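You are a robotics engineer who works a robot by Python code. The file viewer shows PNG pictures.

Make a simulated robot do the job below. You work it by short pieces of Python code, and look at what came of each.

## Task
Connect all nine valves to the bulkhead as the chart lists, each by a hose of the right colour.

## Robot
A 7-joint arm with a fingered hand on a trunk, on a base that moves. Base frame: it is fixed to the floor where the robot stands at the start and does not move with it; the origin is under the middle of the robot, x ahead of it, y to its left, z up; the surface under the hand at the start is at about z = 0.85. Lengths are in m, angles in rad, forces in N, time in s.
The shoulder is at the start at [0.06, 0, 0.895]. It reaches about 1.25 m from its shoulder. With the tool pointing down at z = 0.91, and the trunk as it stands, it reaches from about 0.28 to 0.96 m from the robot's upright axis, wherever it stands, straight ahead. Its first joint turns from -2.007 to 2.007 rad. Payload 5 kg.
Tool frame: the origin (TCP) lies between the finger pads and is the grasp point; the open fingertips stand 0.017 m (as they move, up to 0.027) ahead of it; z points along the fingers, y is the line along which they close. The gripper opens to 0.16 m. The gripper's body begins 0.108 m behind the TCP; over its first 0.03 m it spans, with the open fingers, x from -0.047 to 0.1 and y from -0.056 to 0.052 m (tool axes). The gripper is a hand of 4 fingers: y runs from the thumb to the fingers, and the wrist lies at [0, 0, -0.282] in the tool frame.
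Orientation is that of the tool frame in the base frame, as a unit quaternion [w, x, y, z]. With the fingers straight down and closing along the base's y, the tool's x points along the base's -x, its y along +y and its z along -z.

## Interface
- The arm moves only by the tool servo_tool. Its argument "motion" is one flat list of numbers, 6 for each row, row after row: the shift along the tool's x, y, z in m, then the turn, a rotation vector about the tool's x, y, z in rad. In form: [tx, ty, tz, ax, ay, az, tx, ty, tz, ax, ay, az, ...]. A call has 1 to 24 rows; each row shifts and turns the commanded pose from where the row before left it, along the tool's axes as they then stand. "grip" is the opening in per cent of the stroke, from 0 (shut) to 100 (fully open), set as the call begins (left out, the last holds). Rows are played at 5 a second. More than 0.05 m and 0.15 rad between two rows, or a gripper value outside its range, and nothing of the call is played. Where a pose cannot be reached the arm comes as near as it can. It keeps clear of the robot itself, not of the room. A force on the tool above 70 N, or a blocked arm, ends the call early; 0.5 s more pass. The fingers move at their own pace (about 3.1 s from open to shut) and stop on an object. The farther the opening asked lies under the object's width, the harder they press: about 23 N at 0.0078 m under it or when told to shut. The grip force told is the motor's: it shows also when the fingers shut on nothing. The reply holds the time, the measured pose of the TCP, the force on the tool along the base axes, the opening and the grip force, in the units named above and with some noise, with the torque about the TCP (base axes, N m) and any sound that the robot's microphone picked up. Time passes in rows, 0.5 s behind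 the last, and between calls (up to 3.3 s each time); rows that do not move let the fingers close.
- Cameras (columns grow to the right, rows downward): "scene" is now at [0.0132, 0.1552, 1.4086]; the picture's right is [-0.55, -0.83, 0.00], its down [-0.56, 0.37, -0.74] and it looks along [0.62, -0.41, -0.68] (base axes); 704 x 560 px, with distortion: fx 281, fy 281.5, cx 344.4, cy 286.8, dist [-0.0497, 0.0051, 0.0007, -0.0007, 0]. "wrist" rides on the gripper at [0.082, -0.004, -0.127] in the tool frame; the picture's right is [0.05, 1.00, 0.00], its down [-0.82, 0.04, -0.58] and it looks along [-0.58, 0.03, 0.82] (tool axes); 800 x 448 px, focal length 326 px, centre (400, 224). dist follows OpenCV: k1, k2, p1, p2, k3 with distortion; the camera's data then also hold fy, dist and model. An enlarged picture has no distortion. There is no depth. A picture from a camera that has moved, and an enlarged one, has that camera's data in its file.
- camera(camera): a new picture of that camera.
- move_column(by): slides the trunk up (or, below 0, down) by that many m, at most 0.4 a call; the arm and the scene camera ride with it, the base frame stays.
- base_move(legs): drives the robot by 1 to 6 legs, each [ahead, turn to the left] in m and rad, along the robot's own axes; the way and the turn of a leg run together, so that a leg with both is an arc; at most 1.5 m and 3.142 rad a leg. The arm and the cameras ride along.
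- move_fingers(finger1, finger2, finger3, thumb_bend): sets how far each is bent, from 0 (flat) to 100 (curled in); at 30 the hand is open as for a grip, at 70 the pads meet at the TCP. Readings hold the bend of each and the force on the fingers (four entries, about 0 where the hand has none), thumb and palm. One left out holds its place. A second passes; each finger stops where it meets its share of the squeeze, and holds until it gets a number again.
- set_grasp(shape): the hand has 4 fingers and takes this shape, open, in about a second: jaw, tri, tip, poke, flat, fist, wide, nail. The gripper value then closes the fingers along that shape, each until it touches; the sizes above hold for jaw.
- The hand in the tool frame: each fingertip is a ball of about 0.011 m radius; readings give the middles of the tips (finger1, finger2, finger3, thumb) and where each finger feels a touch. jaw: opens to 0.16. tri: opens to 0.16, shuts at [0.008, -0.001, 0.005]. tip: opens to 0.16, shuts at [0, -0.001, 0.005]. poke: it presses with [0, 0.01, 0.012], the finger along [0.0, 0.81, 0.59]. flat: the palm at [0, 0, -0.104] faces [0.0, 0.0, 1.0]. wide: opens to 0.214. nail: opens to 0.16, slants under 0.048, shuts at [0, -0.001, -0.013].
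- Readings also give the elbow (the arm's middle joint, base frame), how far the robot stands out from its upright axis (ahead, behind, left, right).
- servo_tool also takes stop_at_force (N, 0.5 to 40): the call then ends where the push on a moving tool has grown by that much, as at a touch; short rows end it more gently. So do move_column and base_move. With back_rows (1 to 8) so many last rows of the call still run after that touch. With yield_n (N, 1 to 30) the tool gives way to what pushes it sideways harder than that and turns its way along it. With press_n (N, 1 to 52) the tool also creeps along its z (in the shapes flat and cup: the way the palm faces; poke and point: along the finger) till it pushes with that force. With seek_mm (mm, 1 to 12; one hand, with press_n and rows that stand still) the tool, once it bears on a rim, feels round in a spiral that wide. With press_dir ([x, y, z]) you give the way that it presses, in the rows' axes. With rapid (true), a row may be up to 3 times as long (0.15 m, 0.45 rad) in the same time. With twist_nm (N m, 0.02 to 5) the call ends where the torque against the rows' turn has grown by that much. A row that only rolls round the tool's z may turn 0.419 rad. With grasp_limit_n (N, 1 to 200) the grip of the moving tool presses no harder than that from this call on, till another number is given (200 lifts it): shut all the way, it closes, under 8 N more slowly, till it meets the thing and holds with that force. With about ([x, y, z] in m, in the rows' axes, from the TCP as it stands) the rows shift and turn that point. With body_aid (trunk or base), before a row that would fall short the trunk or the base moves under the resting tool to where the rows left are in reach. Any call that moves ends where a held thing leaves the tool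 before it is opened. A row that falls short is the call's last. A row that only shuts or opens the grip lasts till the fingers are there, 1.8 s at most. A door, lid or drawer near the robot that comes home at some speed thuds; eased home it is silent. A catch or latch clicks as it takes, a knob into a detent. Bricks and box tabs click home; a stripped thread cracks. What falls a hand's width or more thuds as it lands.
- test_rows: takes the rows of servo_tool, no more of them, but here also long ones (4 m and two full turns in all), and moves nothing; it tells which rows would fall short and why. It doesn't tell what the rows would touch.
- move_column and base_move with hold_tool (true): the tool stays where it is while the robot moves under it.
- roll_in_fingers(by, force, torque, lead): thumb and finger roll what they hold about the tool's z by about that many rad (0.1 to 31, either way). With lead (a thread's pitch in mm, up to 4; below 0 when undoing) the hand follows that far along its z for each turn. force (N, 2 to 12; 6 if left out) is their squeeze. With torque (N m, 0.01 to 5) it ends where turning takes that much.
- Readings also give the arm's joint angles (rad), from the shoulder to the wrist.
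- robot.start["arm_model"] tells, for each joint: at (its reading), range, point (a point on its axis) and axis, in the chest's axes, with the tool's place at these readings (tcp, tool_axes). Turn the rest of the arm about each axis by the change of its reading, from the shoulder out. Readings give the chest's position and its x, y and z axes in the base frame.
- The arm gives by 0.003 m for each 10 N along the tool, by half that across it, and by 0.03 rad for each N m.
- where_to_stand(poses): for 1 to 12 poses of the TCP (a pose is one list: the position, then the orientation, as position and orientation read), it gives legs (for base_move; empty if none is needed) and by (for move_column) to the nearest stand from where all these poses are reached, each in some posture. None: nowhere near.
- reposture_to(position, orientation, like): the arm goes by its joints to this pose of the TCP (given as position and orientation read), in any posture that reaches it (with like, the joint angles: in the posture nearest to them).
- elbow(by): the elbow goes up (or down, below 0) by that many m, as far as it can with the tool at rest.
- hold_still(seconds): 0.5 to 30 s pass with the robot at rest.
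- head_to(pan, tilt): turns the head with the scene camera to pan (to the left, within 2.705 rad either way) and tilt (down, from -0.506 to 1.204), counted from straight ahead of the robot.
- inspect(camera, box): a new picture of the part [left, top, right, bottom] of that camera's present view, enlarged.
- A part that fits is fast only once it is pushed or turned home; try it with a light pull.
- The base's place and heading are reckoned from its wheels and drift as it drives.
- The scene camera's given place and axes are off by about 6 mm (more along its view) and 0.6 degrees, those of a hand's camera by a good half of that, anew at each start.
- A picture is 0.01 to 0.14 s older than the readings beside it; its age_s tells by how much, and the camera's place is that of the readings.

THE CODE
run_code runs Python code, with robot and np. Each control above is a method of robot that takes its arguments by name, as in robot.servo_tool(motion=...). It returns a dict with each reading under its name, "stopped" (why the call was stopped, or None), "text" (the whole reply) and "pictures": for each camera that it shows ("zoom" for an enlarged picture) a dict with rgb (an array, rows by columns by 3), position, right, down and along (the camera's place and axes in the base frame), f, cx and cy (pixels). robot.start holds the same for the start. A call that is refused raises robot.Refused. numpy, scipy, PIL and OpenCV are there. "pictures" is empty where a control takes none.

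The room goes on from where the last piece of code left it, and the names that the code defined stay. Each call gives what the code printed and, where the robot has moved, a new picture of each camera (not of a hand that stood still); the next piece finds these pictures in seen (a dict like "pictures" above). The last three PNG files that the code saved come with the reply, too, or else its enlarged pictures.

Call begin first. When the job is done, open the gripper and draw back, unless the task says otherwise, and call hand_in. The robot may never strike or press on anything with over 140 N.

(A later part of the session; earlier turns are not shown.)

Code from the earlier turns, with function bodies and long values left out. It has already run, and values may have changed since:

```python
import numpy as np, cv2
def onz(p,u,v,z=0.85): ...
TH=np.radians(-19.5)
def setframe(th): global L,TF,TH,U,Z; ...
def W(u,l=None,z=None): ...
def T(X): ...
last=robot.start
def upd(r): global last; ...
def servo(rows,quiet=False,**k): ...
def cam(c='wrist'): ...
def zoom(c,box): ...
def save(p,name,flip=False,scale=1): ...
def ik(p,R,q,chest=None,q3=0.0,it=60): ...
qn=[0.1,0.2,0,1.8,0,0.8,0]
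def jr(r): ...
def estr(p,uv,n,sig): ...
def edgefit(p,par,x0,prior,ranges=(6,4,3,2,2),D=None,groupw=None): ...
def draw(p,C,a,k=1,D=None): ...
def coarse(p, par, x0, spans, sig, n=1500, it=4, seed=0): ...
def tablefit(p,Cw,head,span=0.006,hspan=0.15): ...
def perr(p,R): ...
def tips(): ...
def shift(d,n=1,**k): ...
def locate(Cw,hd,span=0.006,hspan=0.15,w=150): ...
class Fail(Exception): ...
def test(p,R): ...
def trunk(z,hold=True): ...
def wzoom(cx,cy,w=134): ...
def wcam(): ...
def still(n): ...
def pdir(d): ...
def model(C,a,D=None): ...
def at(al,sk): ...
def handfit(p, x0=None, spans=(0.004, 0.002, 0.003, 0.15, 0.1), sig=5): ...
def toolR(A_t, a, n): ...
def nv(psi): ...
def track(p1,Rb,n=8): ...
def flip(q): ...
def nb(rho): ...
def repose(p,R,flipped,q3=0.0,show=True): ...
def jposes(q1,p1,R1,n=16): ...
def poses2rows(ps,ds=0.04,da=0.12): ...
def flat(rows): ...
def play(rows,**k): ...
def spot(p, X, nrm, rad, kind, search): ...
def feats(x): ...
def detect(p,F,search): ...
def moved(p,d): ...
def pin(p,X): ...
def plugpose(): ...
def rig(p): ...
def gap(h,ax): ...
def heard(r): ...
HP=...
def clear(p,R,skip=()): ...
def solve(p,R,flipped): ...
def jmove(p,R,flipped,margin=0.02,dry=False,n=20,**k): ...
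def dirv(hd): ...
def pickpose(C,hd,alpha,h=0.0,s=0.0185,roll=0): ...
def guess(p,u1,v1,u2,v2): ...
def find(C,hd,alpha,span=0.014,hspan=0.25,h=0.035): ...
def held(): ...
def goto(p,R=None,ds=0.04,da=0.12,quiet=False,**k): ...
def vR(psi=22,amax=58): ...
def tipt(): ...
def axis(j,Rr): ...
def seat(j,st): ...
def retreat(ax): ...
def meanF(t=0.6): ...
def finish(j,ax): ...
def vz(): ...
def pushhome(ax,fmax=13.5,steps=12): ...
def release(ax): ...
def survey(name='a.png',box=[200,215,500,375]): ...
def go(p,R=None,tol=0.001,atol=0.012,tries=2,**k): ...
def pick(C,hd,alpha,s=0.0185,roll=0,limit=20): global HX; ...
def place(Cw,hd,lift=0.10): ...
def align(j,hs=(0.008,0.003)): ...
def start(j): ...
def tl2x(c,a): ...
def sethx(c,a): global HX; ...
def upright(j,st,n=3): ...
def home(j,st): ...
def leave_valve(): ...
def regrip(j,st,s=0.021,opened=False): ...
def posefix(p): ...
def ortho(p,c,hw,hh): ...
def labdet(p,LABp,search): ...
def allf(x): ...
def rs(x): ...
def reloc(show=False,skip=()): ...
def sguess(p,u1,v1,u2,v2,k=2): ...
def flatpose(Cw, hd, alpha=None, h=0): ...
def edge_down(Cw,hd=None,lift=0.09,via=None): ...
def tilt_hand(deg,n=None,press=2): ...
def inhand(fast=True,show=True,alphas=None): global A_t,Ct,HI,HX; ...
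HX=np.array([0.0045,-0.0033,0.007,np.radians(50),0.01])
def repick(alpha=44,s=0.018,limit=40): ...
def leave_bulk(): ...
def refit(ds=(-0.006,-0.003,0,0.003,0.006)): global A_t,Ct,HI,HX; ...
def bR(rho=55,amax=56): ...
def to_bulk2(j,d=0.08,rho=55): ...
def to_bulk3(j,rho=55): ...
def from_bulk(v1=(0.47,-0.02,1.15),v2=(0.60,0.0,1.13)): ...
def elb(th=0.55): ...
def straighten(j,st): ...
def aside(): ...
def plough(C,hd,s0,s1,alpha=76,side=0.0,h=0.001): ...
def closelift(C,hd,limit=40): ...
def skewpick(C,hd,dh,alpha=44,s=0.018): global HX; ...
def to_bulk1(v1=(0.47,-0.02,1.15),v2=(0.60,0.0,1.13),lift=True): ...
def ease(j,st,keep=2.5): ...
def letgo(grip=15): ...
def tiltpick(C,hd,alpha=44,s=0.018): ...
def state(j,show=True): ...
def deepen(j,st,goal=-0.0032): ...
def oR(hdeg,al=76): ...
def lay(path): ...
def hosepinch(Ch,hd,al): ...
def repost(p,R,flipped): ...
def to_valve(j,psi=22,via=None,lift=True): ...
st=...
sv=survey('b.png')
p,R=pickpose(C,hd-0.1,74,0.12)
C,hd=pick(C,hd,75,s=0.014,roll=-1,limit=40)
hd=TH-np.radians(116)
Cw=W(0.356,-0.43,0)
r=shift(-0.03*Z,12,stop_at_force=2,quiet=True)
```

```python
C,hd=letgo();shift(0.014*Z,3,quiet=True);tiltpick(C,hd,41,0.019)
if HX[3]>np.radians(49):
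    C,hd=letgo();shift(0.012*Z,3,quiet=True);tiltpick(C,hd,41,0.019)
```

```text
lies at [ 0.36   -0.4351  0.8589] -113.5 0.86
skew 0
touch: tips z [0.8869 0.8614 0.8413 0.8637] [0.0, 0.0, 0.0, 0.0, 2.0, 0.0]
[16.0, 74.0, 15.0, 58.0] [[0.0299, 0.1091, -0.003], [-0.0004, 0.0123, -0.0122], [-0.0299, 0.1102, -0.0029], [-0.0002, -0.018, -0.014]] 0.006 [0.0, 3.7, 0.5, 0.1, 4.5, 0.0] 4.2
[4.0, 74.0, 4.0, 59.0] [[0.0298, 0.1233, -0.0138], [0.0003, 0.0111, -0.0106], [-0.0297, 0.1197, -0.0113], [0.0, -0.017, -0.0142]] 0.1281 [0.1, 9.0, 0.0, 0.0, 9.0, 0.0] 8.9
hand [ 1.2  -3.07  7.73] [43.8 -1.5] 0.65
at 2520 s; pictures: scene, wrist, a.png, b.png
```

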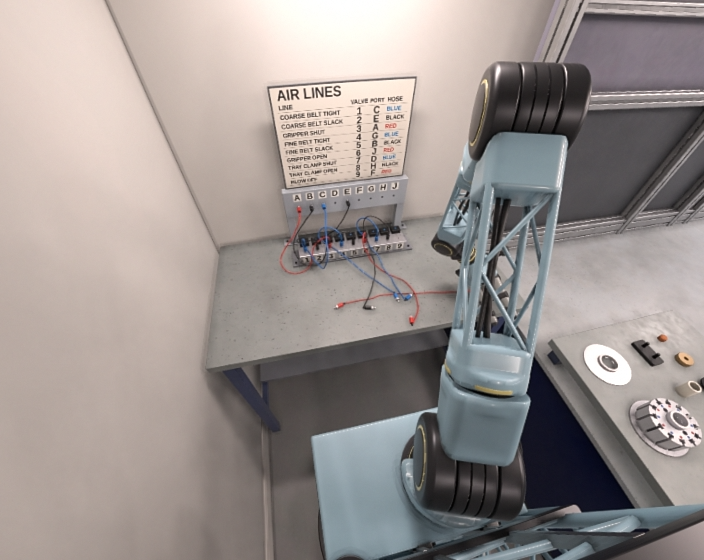

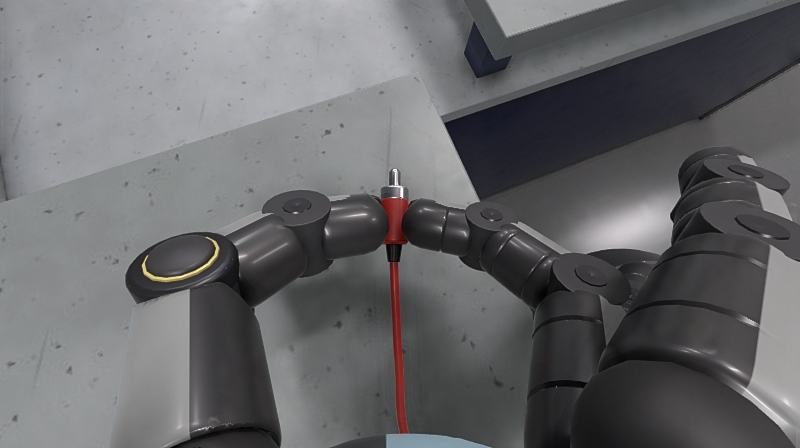

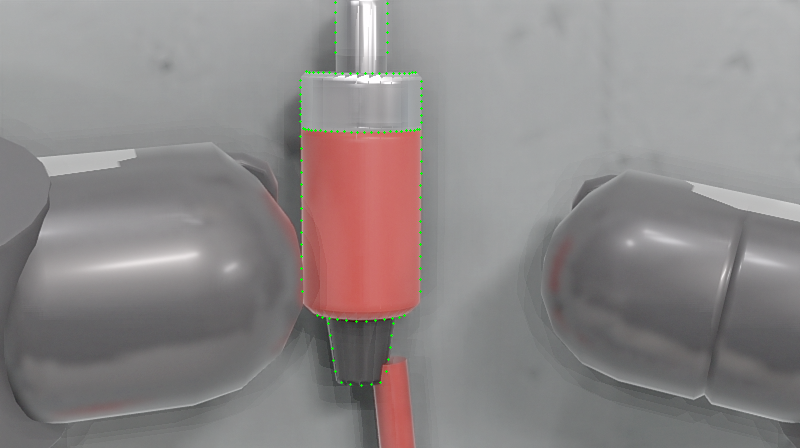

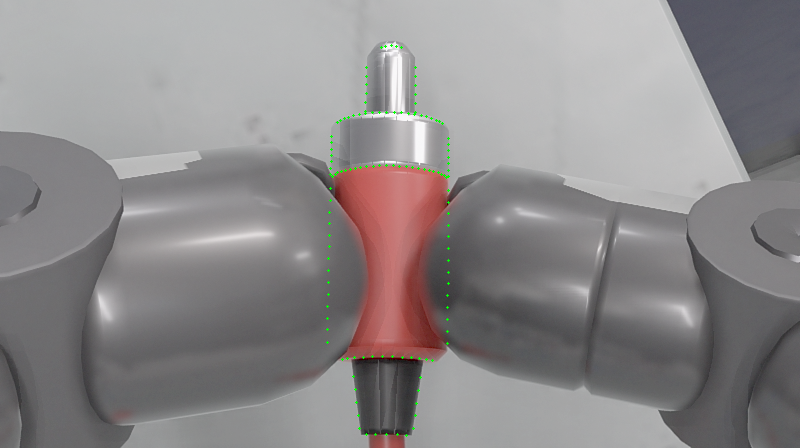

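```python
save(wzoom(395,260,150),'b.png')
st=to_valve(8);print(T(np.array(last['elbow'])))
save(rig(cam()),'a.png',True,1.5)
```

```text
q [ 0.42  0.32 -0.3   1.94 -2.02 -0.86 -0.26] []
hand [ 1.78 -3.02  9.19] [53.7 -2.4] 0.68
  q [ 0.39  0.64 -0.08  1.94 -1.35 -0.72 -0.81] []
  h 21.2 lat [-0.9  0.8  0. ] tilt 1.0 alpha 54.9 inl 0.71 sd 0.2
[ 0.2267 -0.1281  1.4701]
at 2546 s; pictures: scene, wrist, b.png, a.png
```

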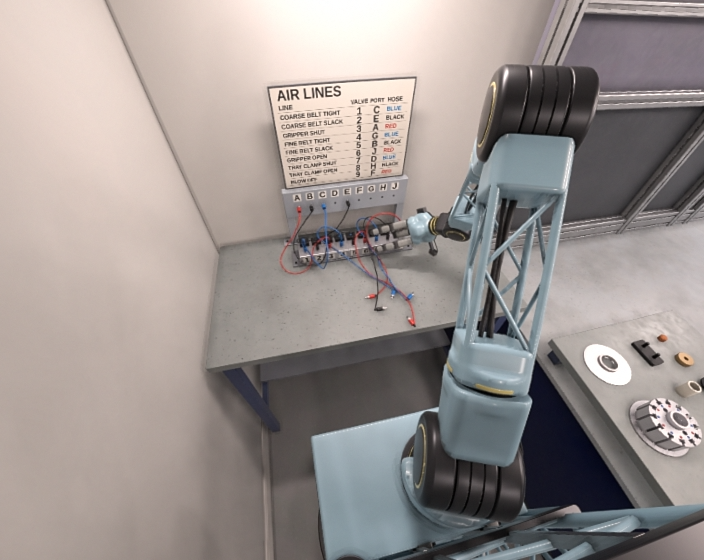

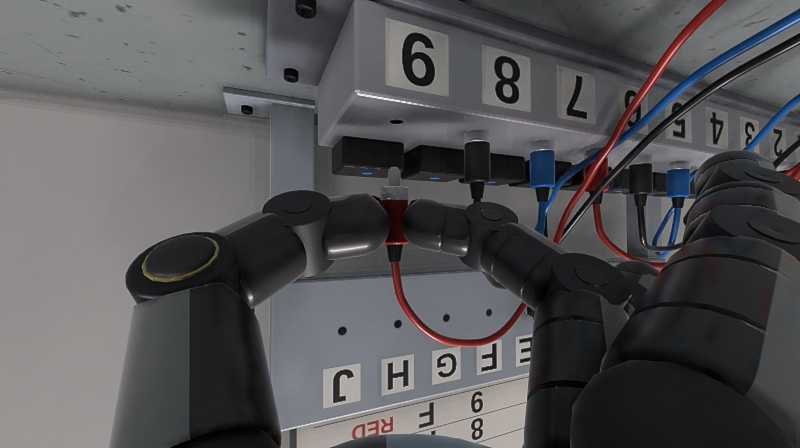

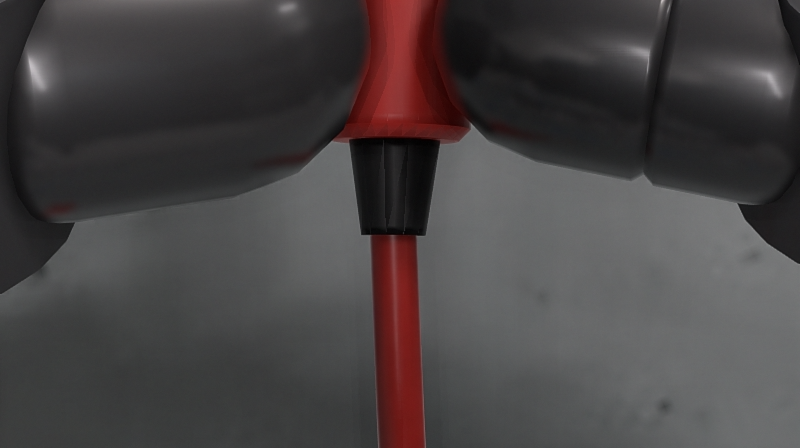

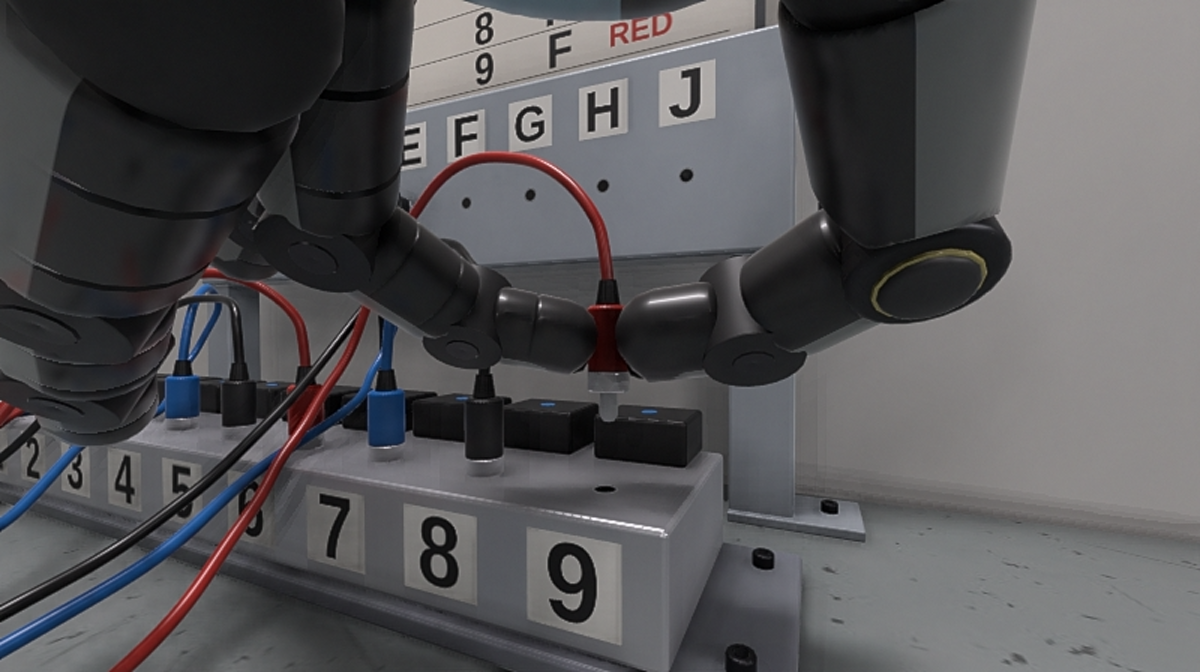

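```python
st=start(8);jr(last)
st=regrip(8,st)
if st['tilt']>5:st=straighten(8,st)
save(wzoom(390,195,260),'b.png',True)
```

```text
h 21.3 lat [-0.8  0.7  0. ] tilt 1.2 alpha 55.2 inl 0.72 sd 0.2
  h 7.4 lat [ 0.   0.8 -0. ] tilt 1.3 alpha 55.3 inl 0.78 sd 0.3
  h 3.1 lat [-0.5 -0.   0. ] tilt 1.2 alpha 55.2 inl 0.79 sd 0.3
  h -1.4 lat [ 1.   0.2 -0. ] tilt 5.2 alpha 59.2 inl 0.76 sd 0.3
  h -1.6 lat [ 0.4  0.1 -0. ] tilt 2.0 alpha 56.1 inl 0.75 sd 0.3
   F [ 1.3 -0.6  3.4] slip 0.1
  h -2.5 lat [-0.2 -0.1  0. ] tilt 1.4 alpha 52.7 inl 0.70 sd 0.3
   F [ 1.4 -0.2  4.7] slip 0.4
  h -3.4 lat [ 0.7  0.3 -0. ] tilt 3.5 alpha 57.5 inl 0.62 sd 0.3
   F [ 0.8 -1.7  3.2] slip 1.9
  q [ 0.39  0.68 -0.08  1.95 -1.3  -0.73 -0.87] []
  h -3.4 lat [ 0.5  0.2 -0. ] tilt 2.8 alpha 56.8 inl 0.85 sd 0.2
  h -3.7 lat [ 0.2 -0.2 -0. ] tilt 1.7 alpha 55.8 inl 0.83 sd 0.3
   [0.0, 20.3, 0.0, 0.1, 19.8, 0.0] [None, [0.0003, 0.0066, -0.0133], None, [-0.0001, -0.0064, -0.0142]] [-0.3  0.9  4.4]
  h -3.2 lat [ 0.1  0.1 -0. ] tilt 1.0 alpha 54.8 inl 0.73 sd 0.2
at 2570 s; pictures: scene, wrist, a.png, b.png
```

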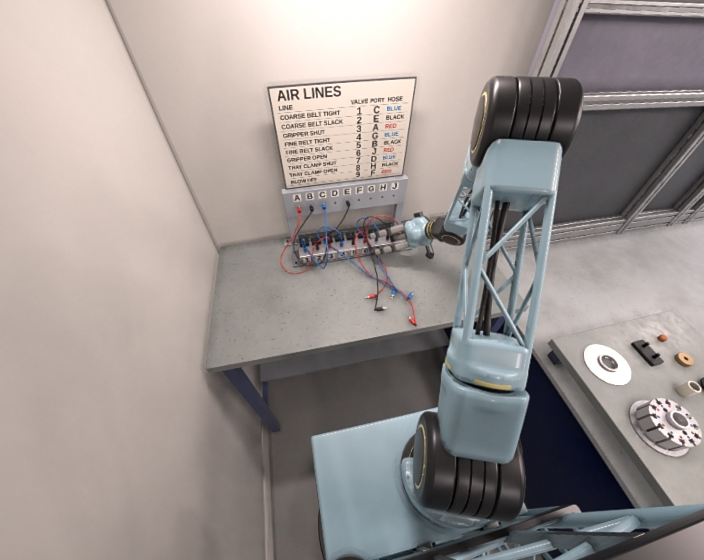

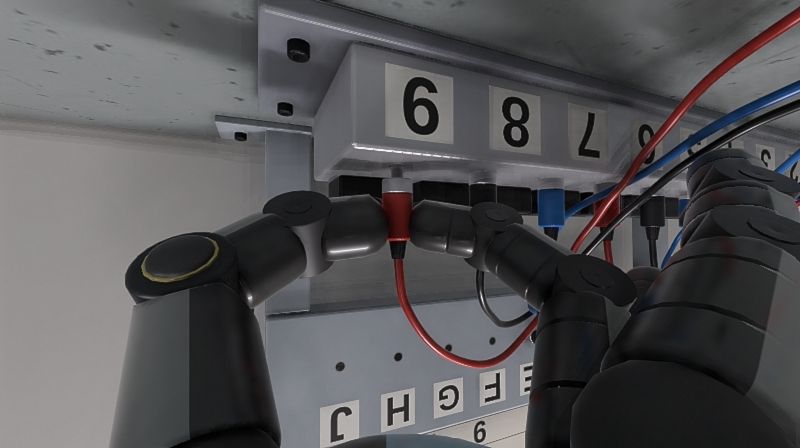

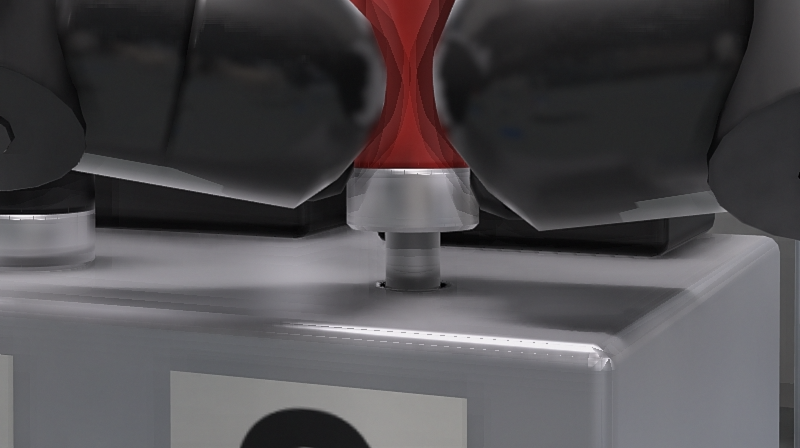

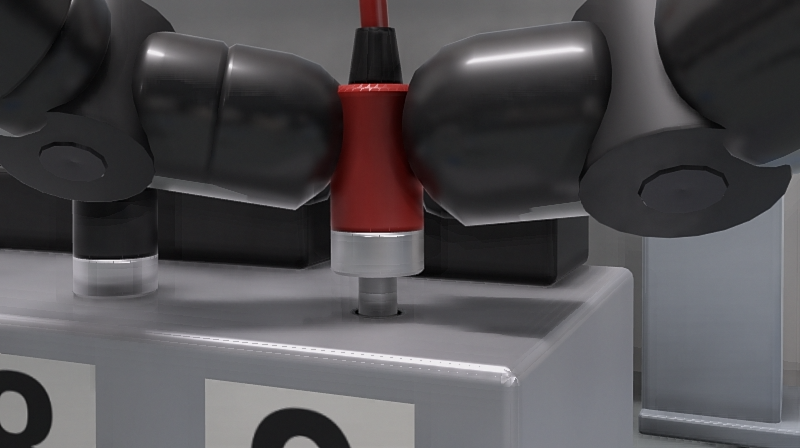

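```python
home(8,st);leave_valve();elb();jr(last)
aside();sv=survey('b.png')
p=zoom('scene',[315,205,455,335]);save(p,'c.png',scale=2);sv2=p
```

```text
push [0.6 0.7 8.4] [];   push [ 0.1  0.1 11.2] [];   push [-0.1  0.2  8.6] ['heard: snap'];   push [ 0.4 -0.1  9.5] [];   push [ 1.5  0.2 15.1] [];
  h -9.4 lat [-0.1  0.   0. ] tilt 1.1 alpha 53.2 inl 0.59 sd 0.2
t 2582.7 T [ 0.6264 -0.2061  0.9726] F [ 0.4 -0.  -1.1] M [ 0.02  0.02 -0.02] w 0.0182 gf 0.1 stop None
[]
  q [ 0.47  0.29 -0.21  2.07 -1.74 -0.85 -0.49] []
  q [ 0.5   0.41  0.1   1.85 -0.96  1.08 -2.64] []
at 2591 s; pictures: scene, wrist, a.png, b.png, c.png
```

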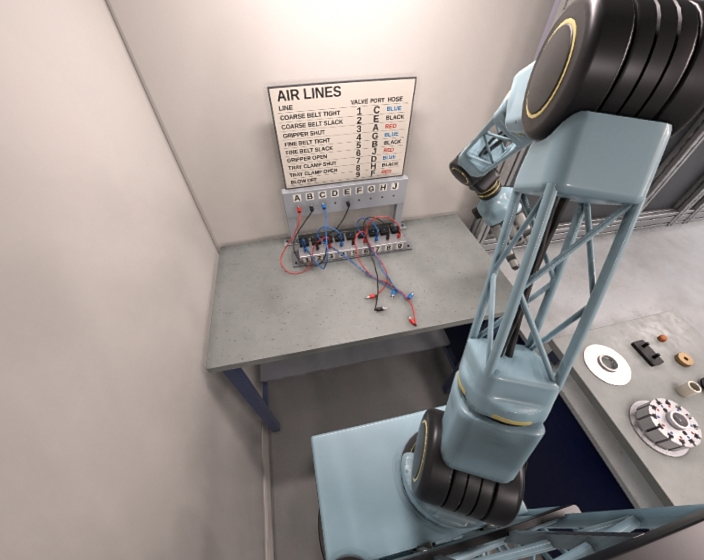

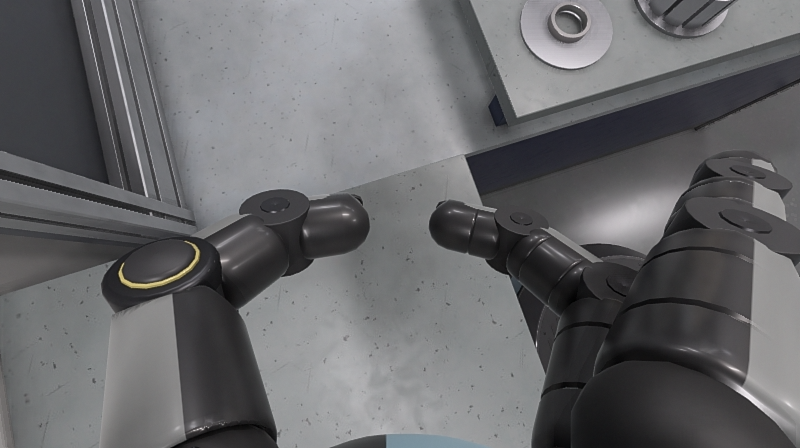

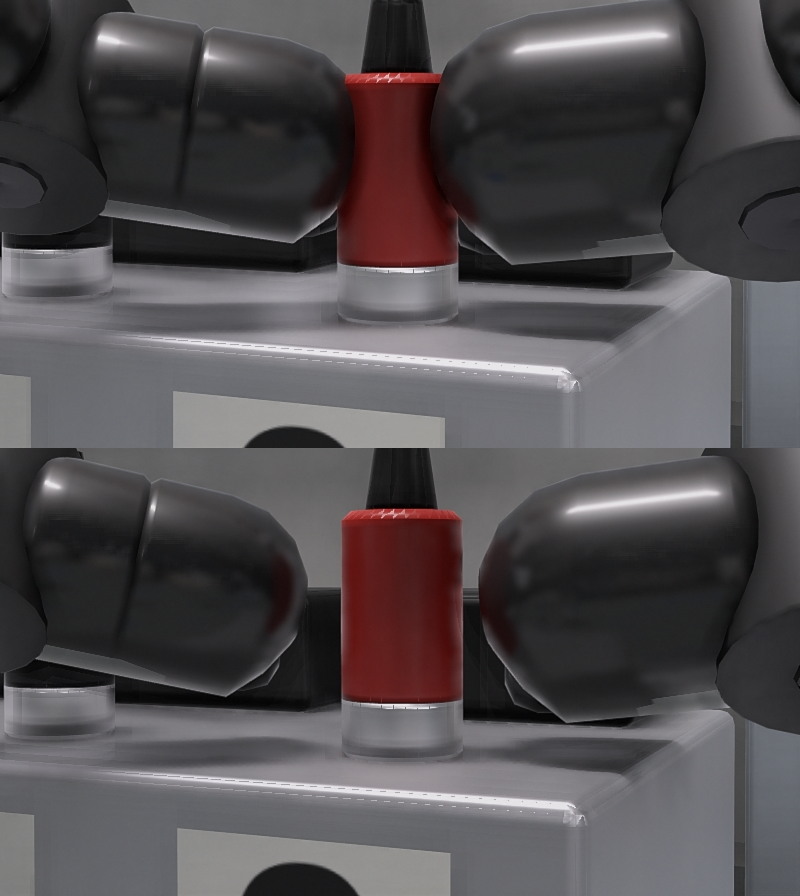

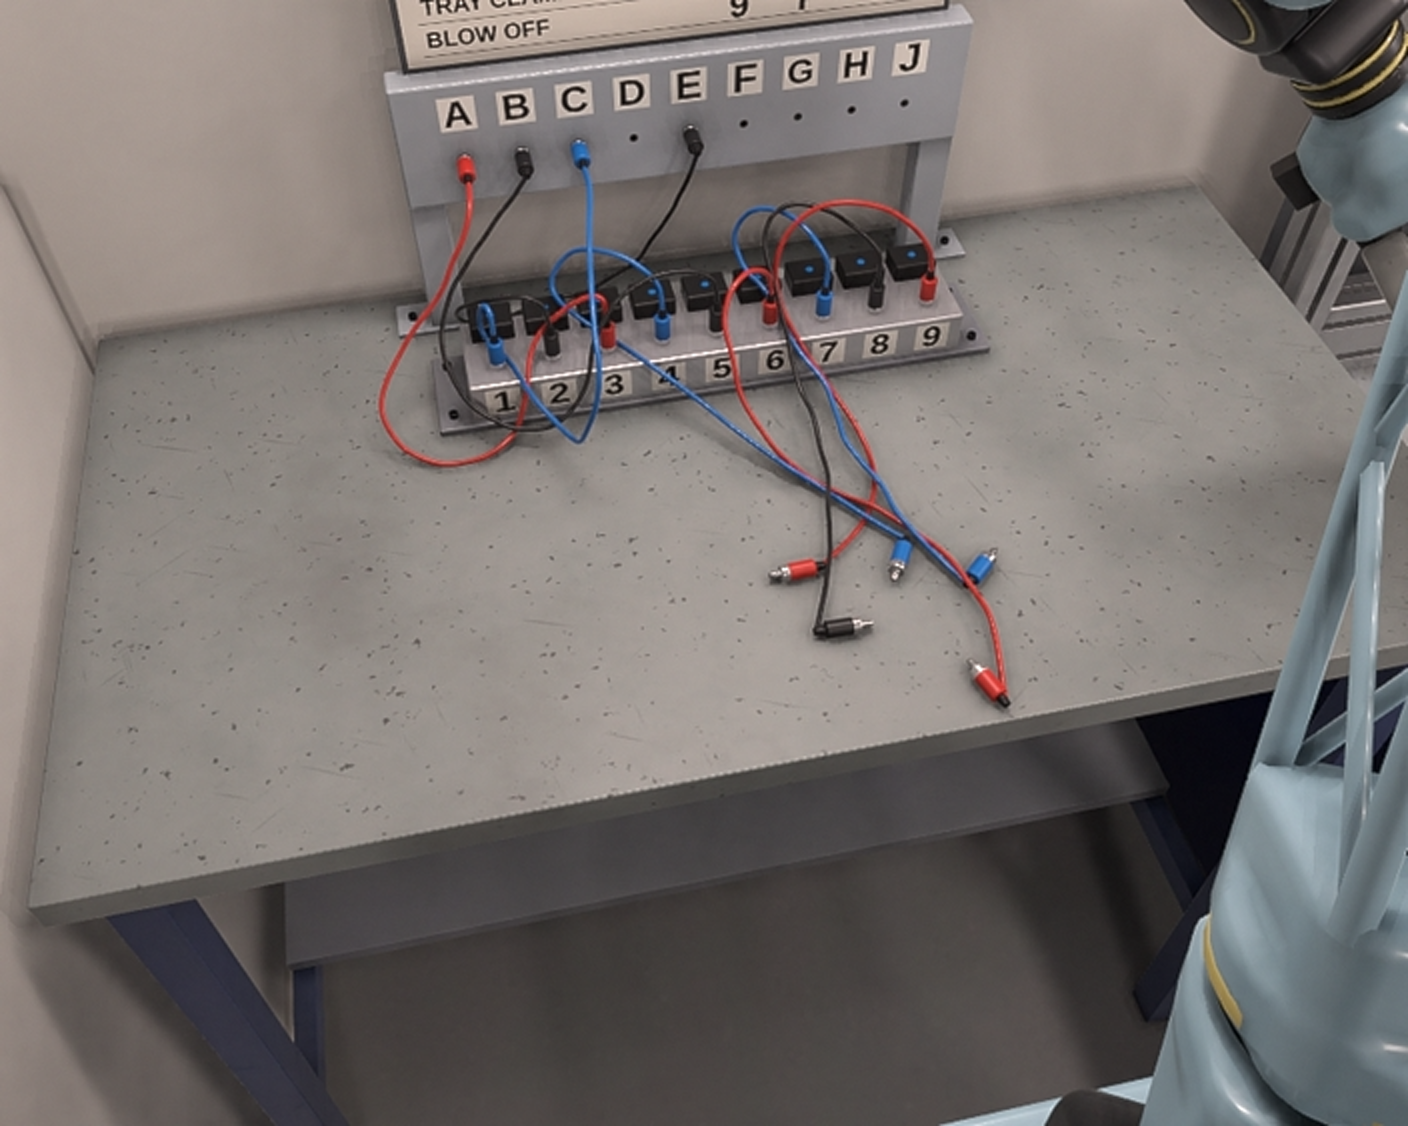

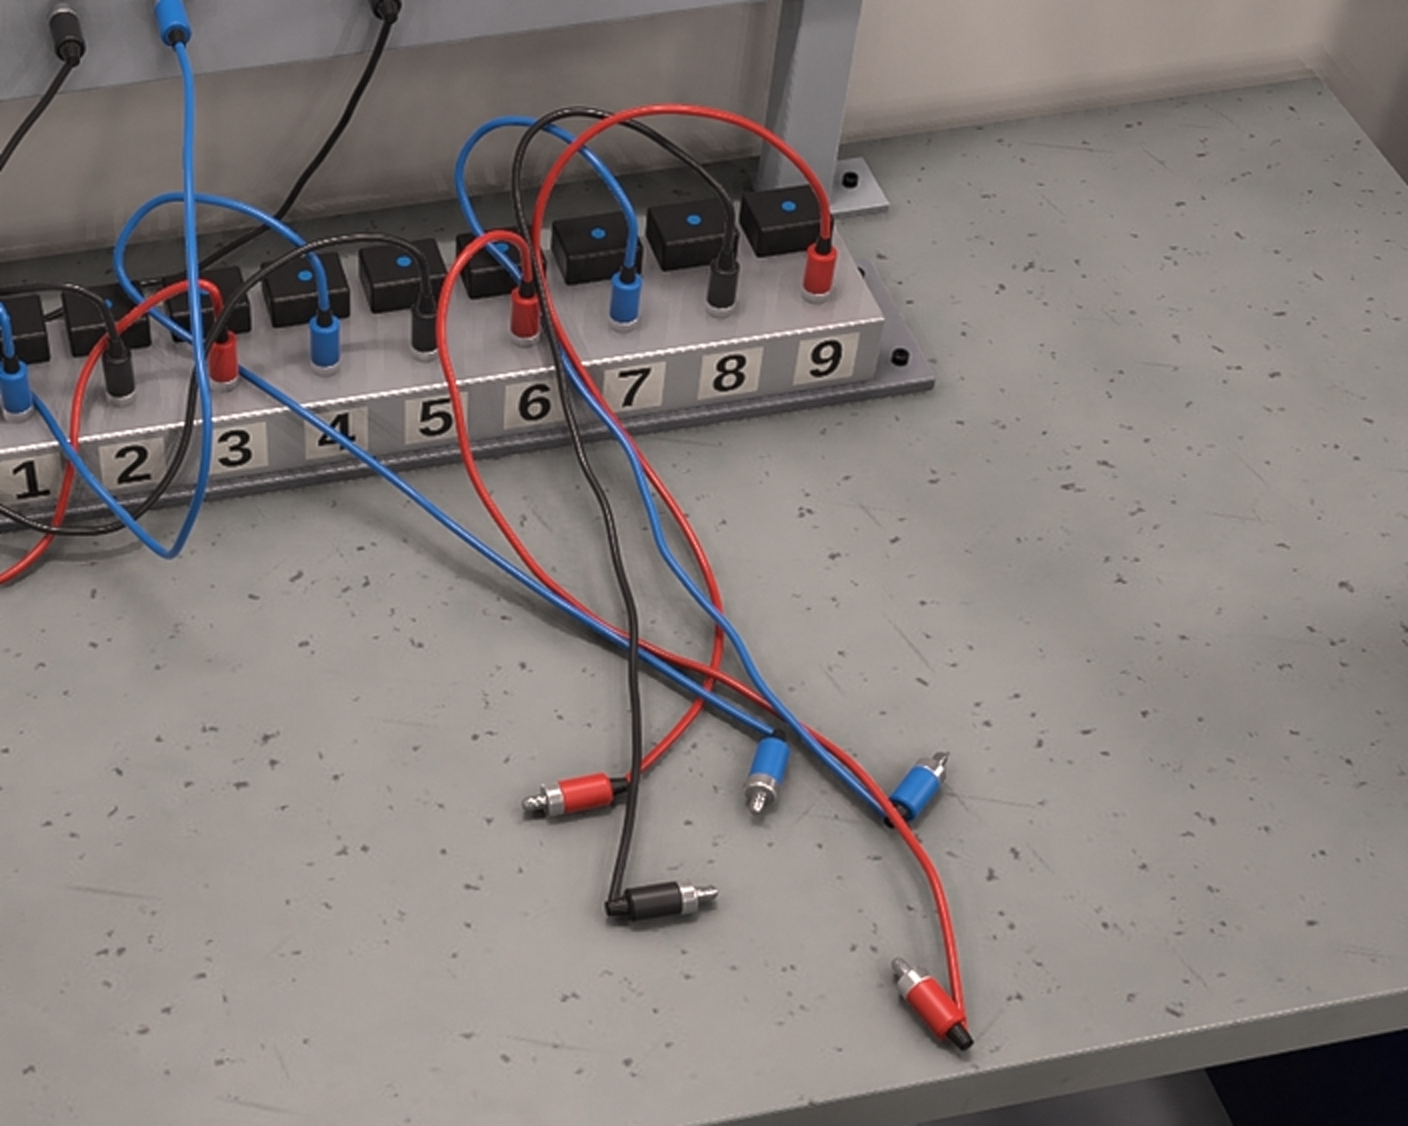

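```python
for uv in ((915,845),(935,885),(950,950),(965,1042),(900,965),(935,770),(715,893)):print(T(onz(sv2,uv[0]/2,uv[1]/2,0.854)))
Ch=W(0.378,-0.128,0.8565);hd=TH+np.radians(178)
p,R=pickpose(Ch,hd,84,0.12,0.0)
r=jmove(p,R,False,margin=0.04);elb();jr(r)
r=go(*pickpose(Ch,hd,84,0.05,0.0),tol=0.002,atol=0.02,stop_at_force=4)
pw=rig(cam());save(pw,'a.png',scale=1.5)
```

```text
[ 0.4111 -0.1481  0.854 ]
[ 0.3909 -0.1488  0.854 ]
[ 0.3606 -0.1433  0.854 ]
[ 0.3202 -0.1338  0.854 ]
[ 0.3578 -0.1223  0.854 ]
[ 0.446  -0.1695  0.854 ]
[ 0.4043 -0.064   0.854 ]
  q [ 0.43  0.26  0.2   2.17 -0.09  0.82 -1.7 ] []
at 2600 s; pictures: scene, wrist, a.png
```

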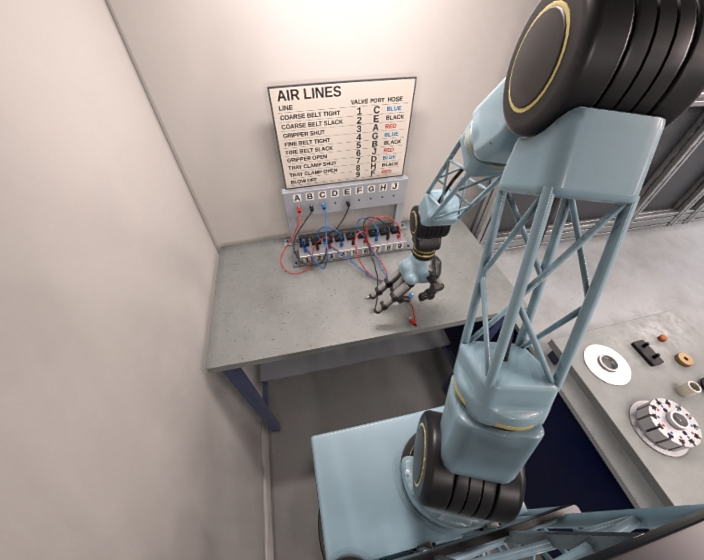

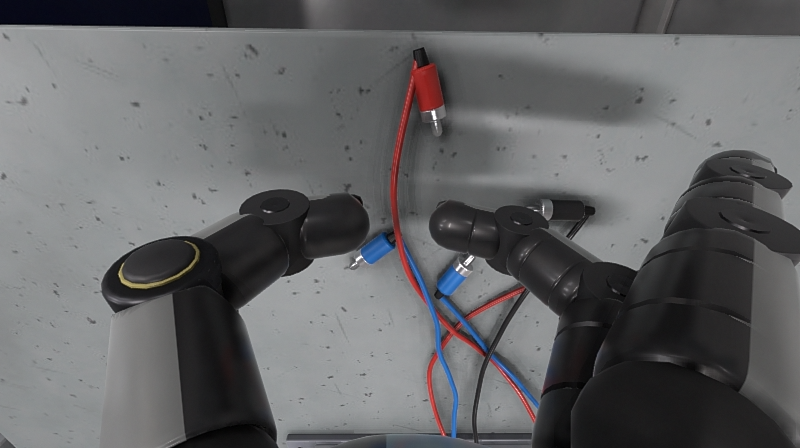

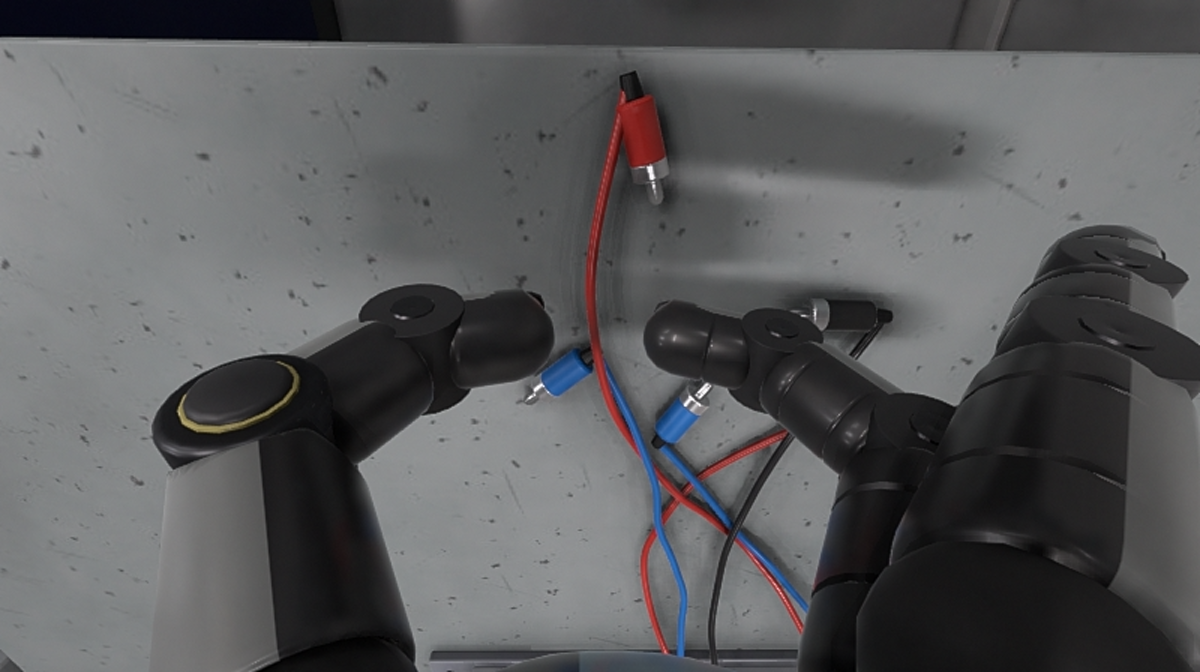

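```python
Ch=onz(pw,395,172,0.857);Ch[2]=0.8565;print(T(Ch))
hosepinch(Ch,hd,84)
r=shift(0.03*Z,4,quiet=True);upd(robot.hold_still(seconds=1.5))
```

```text
[ 0.3735 -0.1297  0.8565]
[0.8671 0.8618 0.861  0.8642] [0.1, 0.9, 0.0, 0.0, 0.0, 0.0] True
[17.0, 75.0, 7.0, 85.0] [[0.0294, 0.1069, -0.0031], [0.0001, 0.0081, -0.0109], [-0.0302, 0.1177, -0.0077], [0.0008, -0.0147, -0.0131]] 0.0001 [3.0, 0.0, 4.6, 0.0, 0.0, 0.0] 5.0
[3.0, 75.0, 14.0, 85.0] [[0.031, 0.1228, -0.0137], [0.0001, 0.0081, -0.0109], [-0.0302, 0.1088, -0.0021], [0.0008, -0.0147, -0.0131]] 0.1262 [0.0, 0.1, 0.0, 0.0, 0.1, 0.0] 0.0
at 2617 s; pictures: scene, wrist, a.png
```

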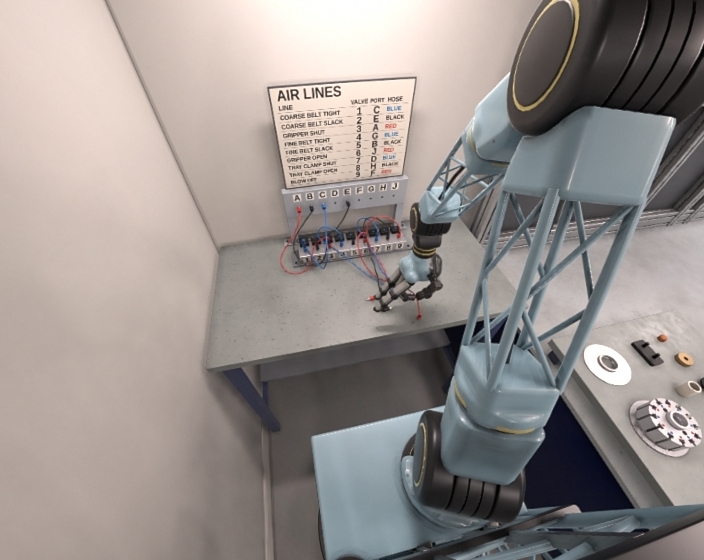

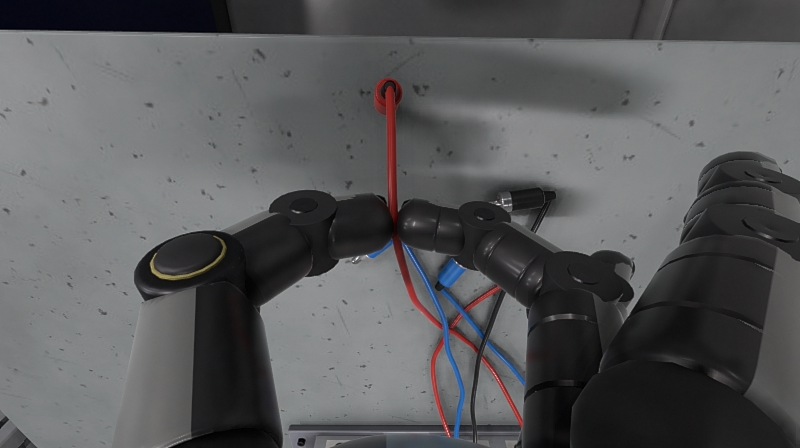

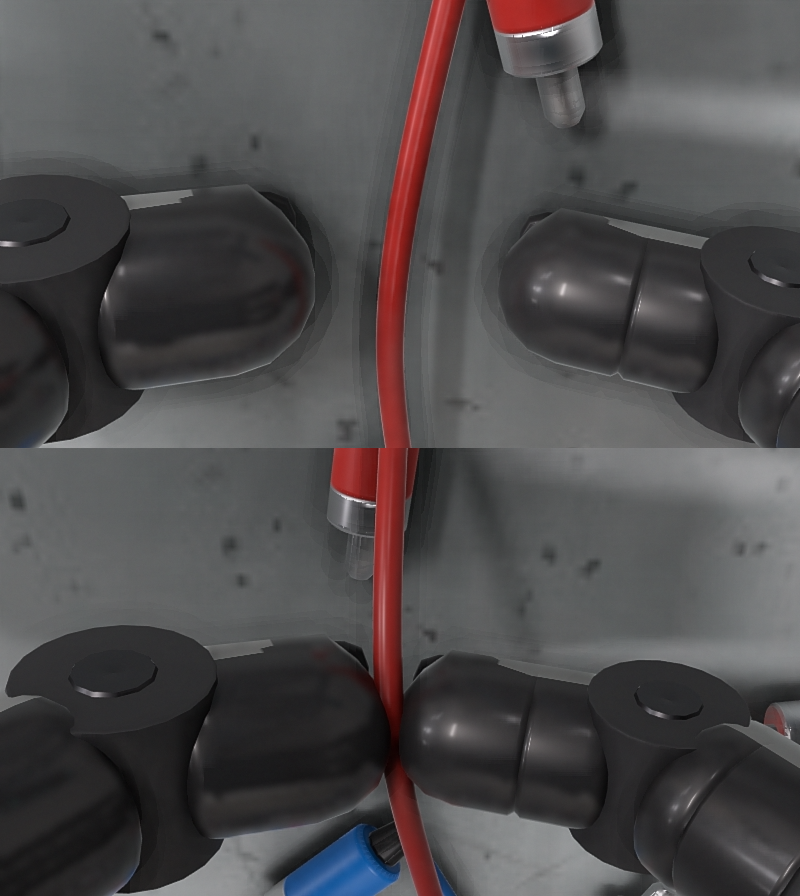

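```python
upd(robot.move_fingers(finger1=5,finger3=6));upd(robot.move_fingers(finger1=0,finger3=0))
hd=TH+np.radians(245)
r=go(*pickpose(W(0.365,-0.195,0.8565),hd,76,0.062,0.0),tol=0.004,atol=0.04,ds=0.012,stop_at_force=3);jr(r)
upd(robot.hold_still(seconds=1));i0=rig(cam())['rgb']
r=go(*pickpose(W(0.367,-0.191,0.8565),hd,76,0.043,0.0),tol=0.003,atol=0.04,ds=0.006,stop_at_force=3)
r=go(*pickpose(W(0.378,-0.168,0.8565),hd,76,0.030,0.0),tol=0.003,atol=0.04,ds=0.006,stop_at_force=3)
r=go(*pickpose(W(0.383,-0.157,0.8565),hd,76,0.014,0.0),tol=0.003,atol=0.04,ds=0.006,stop_at_force=3)
pw=rig(cam());save(np.vstack([i0,pw['rgb']]),'a.png')
```

```text
q [ 0.54  0.35  0.29  2.24 -0.56  0.68 -2.51] []
at 2631 s; pictures: scene, wrist, a.png
```

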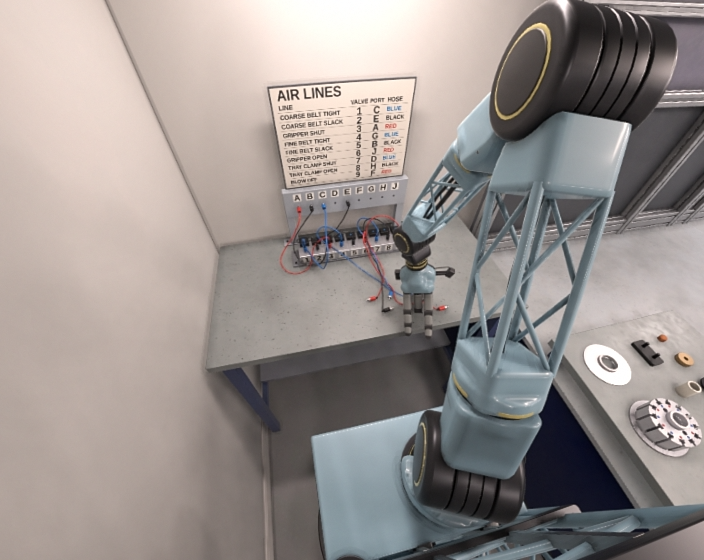

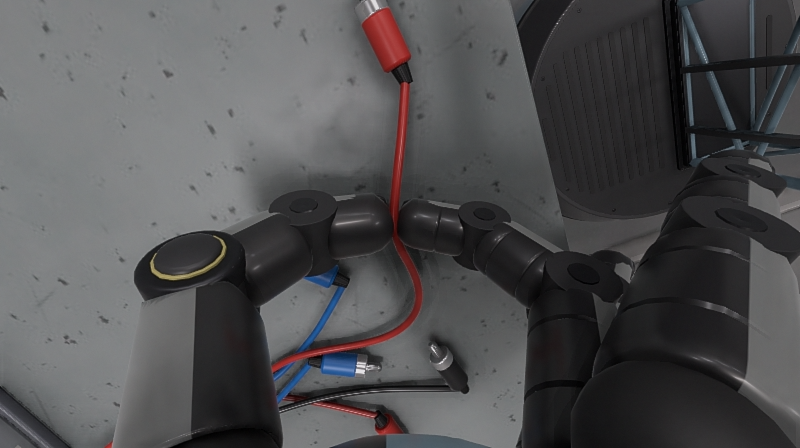

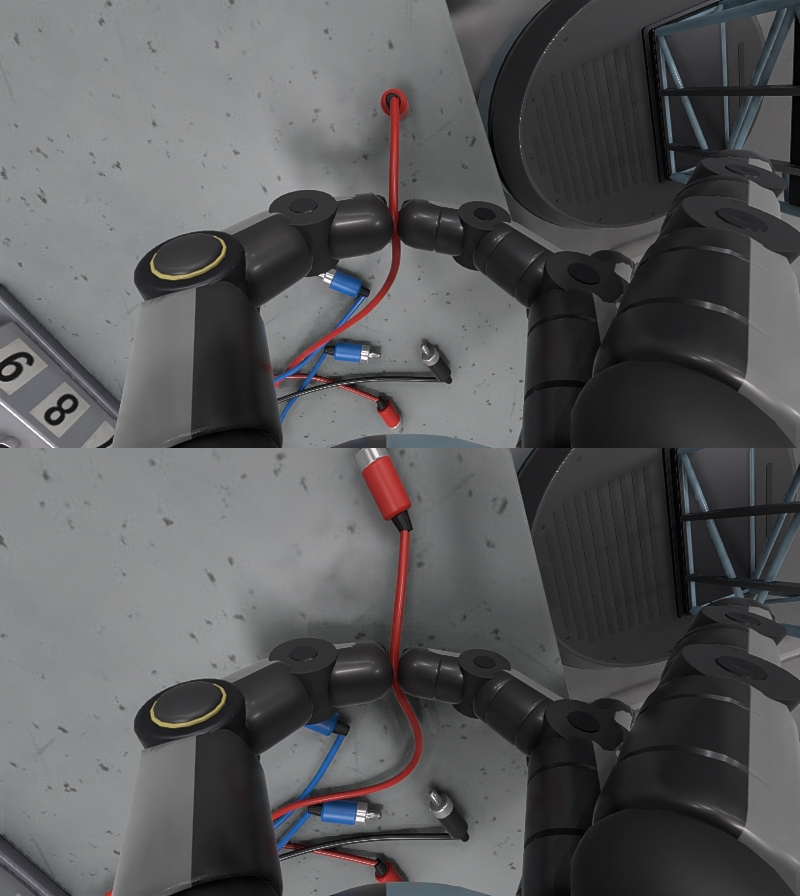

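```python
hd=TH+np.radians(222)
r=go(*pickpose(W(0.385,-0.18,0.8565),TH+np.radians(240),76,0.062,0.0),tol=0.004,atol=0.04,ds=0.012,stop_at_force=3)
r=go(*pickpose(W(0.392,-0.255,0.8565),hd,76,0.062,0.0),tol=0.004,atol=0.04,ds=0.012,stop_at_force=3)
upd(robot.hold_still(seconds=1.5));i0=rig(cam())['rgb']
r=go(*pickpose(W(0.392,-0.251,0.8565),hd,76,0.043,0.0),tol=0.003,atol=0.04,ds=0.006,stop_at_force=3)
r=go(*pickpose(W(0.395,-0.228,0.8565),hd,76,0.030,0.0),tol=0.003,atol=0.04,ds=0.006,stop_at_force=3)
r=go(*pickpose(W(0.397,-0.222,0.8565),hd,76,0.010,0.0),tol=0.003,atol=0.04,ds=0.006,stop_at_force=3)
pw=rig(cam());save(np.vstack([i0,pw['rgb']]),'a.png')
```

```text
t 2644.5 T [ 0.3948 -0.2217  0.8641] F [-0.2  0.3  0.9] M [0.11 0.05 0.01] w 0.1271 gf 0.8 stop stopped in row 4: the force on the tool changed by as much as was asked; the commanded pose now lies on the row's line, as far along as the tool got
  q [ 0.5   0.52  0.21  2.1  -0.48  0.72 -2.22] []
Traceback (most recent call last):
  File "code207", line 8, in <module>
    r=go(*pickpose(W(0.397,-0.222,0.8565),hd,76,0.010,0.0),tol=0.003,atol=0.04,ds=0.006,stop_at_force=3)
  File "code72", line 11, in go
    brief(r);jr(r);raise Fail('go: err %s %s'%(np.round(e,4),r['stopped']))
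                   ^^^^^^^^^^^^^^^^^^^^^^^^^^^^^^^^^^^^^^^^^^^^^^^^^^^^^^^^
Fail: go: err [0.0037 0.0044] stopped in row 4: the force on the tool changed by as much as was asked; the commanded pose now lies on the row's line, as far along as the tool got
at 2645 s; pictures: scene, wrist
```

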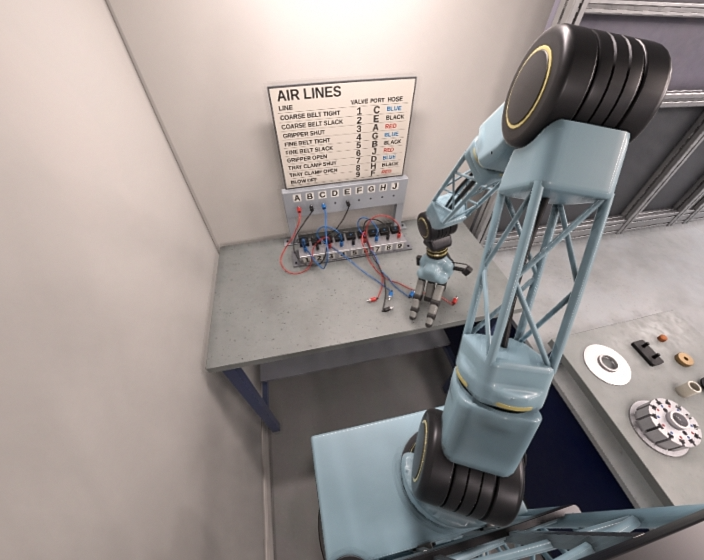

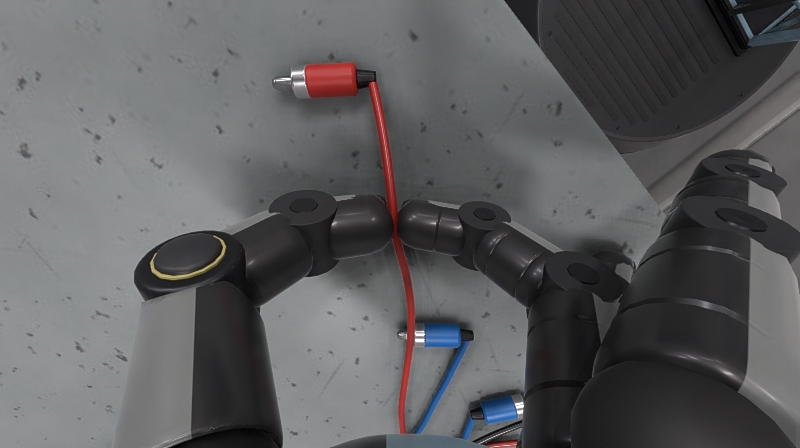

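```python
shift(0.005*Z,1,quiet=True)
r=shift(W(-0.006,0.024,0),8,quiet=True,stop_at_force=3)
r=servo(still(3),grip=16,quiet=True)
r=shift(0.05*Z,4,quiet=True);upd(robot.hold_still(seconds=1.5))
pw=rig(cam())
```

```text
at 2652 s; pictures: scene, wrist
```

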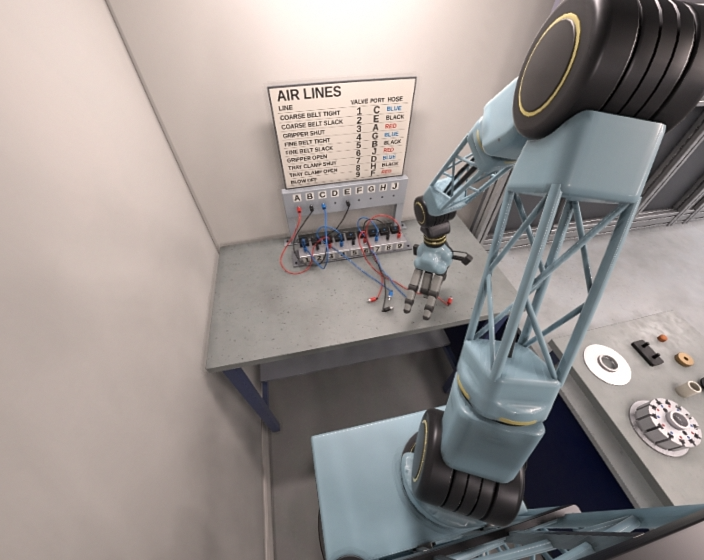

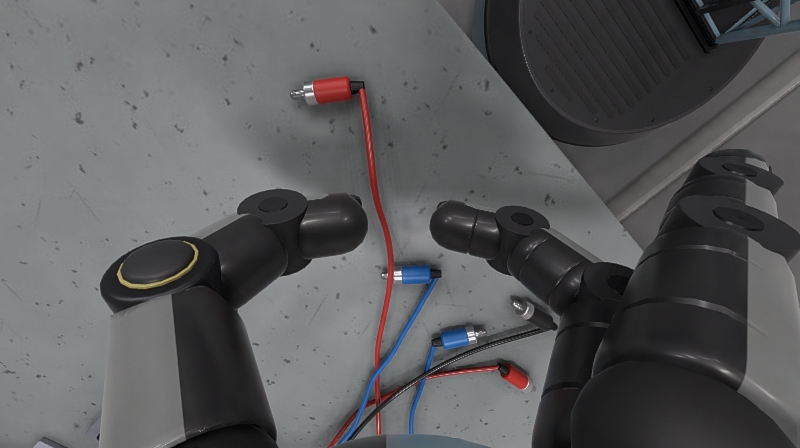

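```python
C,hd=guess(pw,305,93,348,88);C,hd,inf=locate(C,hd,0.006,0.15,190);print(T(C),np.degrees(hd-TH),inf['inl'])
for dh in (0,-8,-15,-20):
    h2=hd+np.radians(dh);C2=C-0.018*dirv(hd)+0.018*dirv(h2);p,R=pickpose(C2,h2,43,-0.002,0.018)
    print(dh,T(HP[[6,7],:3]@R.T+p).round(3).tolist(),[ik(p,R,qn,None,q3)[0][4:].round(2).tolist() for q3 in (-0.5,0,0.5)])
```

```text
[ 0.3912 -0.2729  0.8579] -38.57676281194798 0.8692307692307693
0 [[0.313, -0.373, 0.885], [0.281, -0.347, 0.841]] [[-3.13, 0.79, -1.2], [-2.91, 0.82, -1.57], [-2.73, 0.91, -1.91]]
-8 [[0.298, -0.363, 0.885], [0.27, -0.333, 0.841]] [[-2.91, 0.71, -1.21], [-2.68, 0.8, -1.58], [-2.53, 0.94, -1.89]]
-15 [[0.286, -0.352, 0.885], [0.262, -0.319, 0.841]] [[-2.7, 0.64, -1.25], [-2.49, 0.79, -1.6], [-2.37, 0.97, -1.87]]
-20 [[0.279, -0.344, 0.885], [0.257, -0.309, 0.841]] [[-2.55, 0.6, -1.3], [-2.34, 0.78, -1.63], [-2.25, 0.98, -1.86]]
at 2653 s; pictures: scene, wrist, 2466_zoom.png
```

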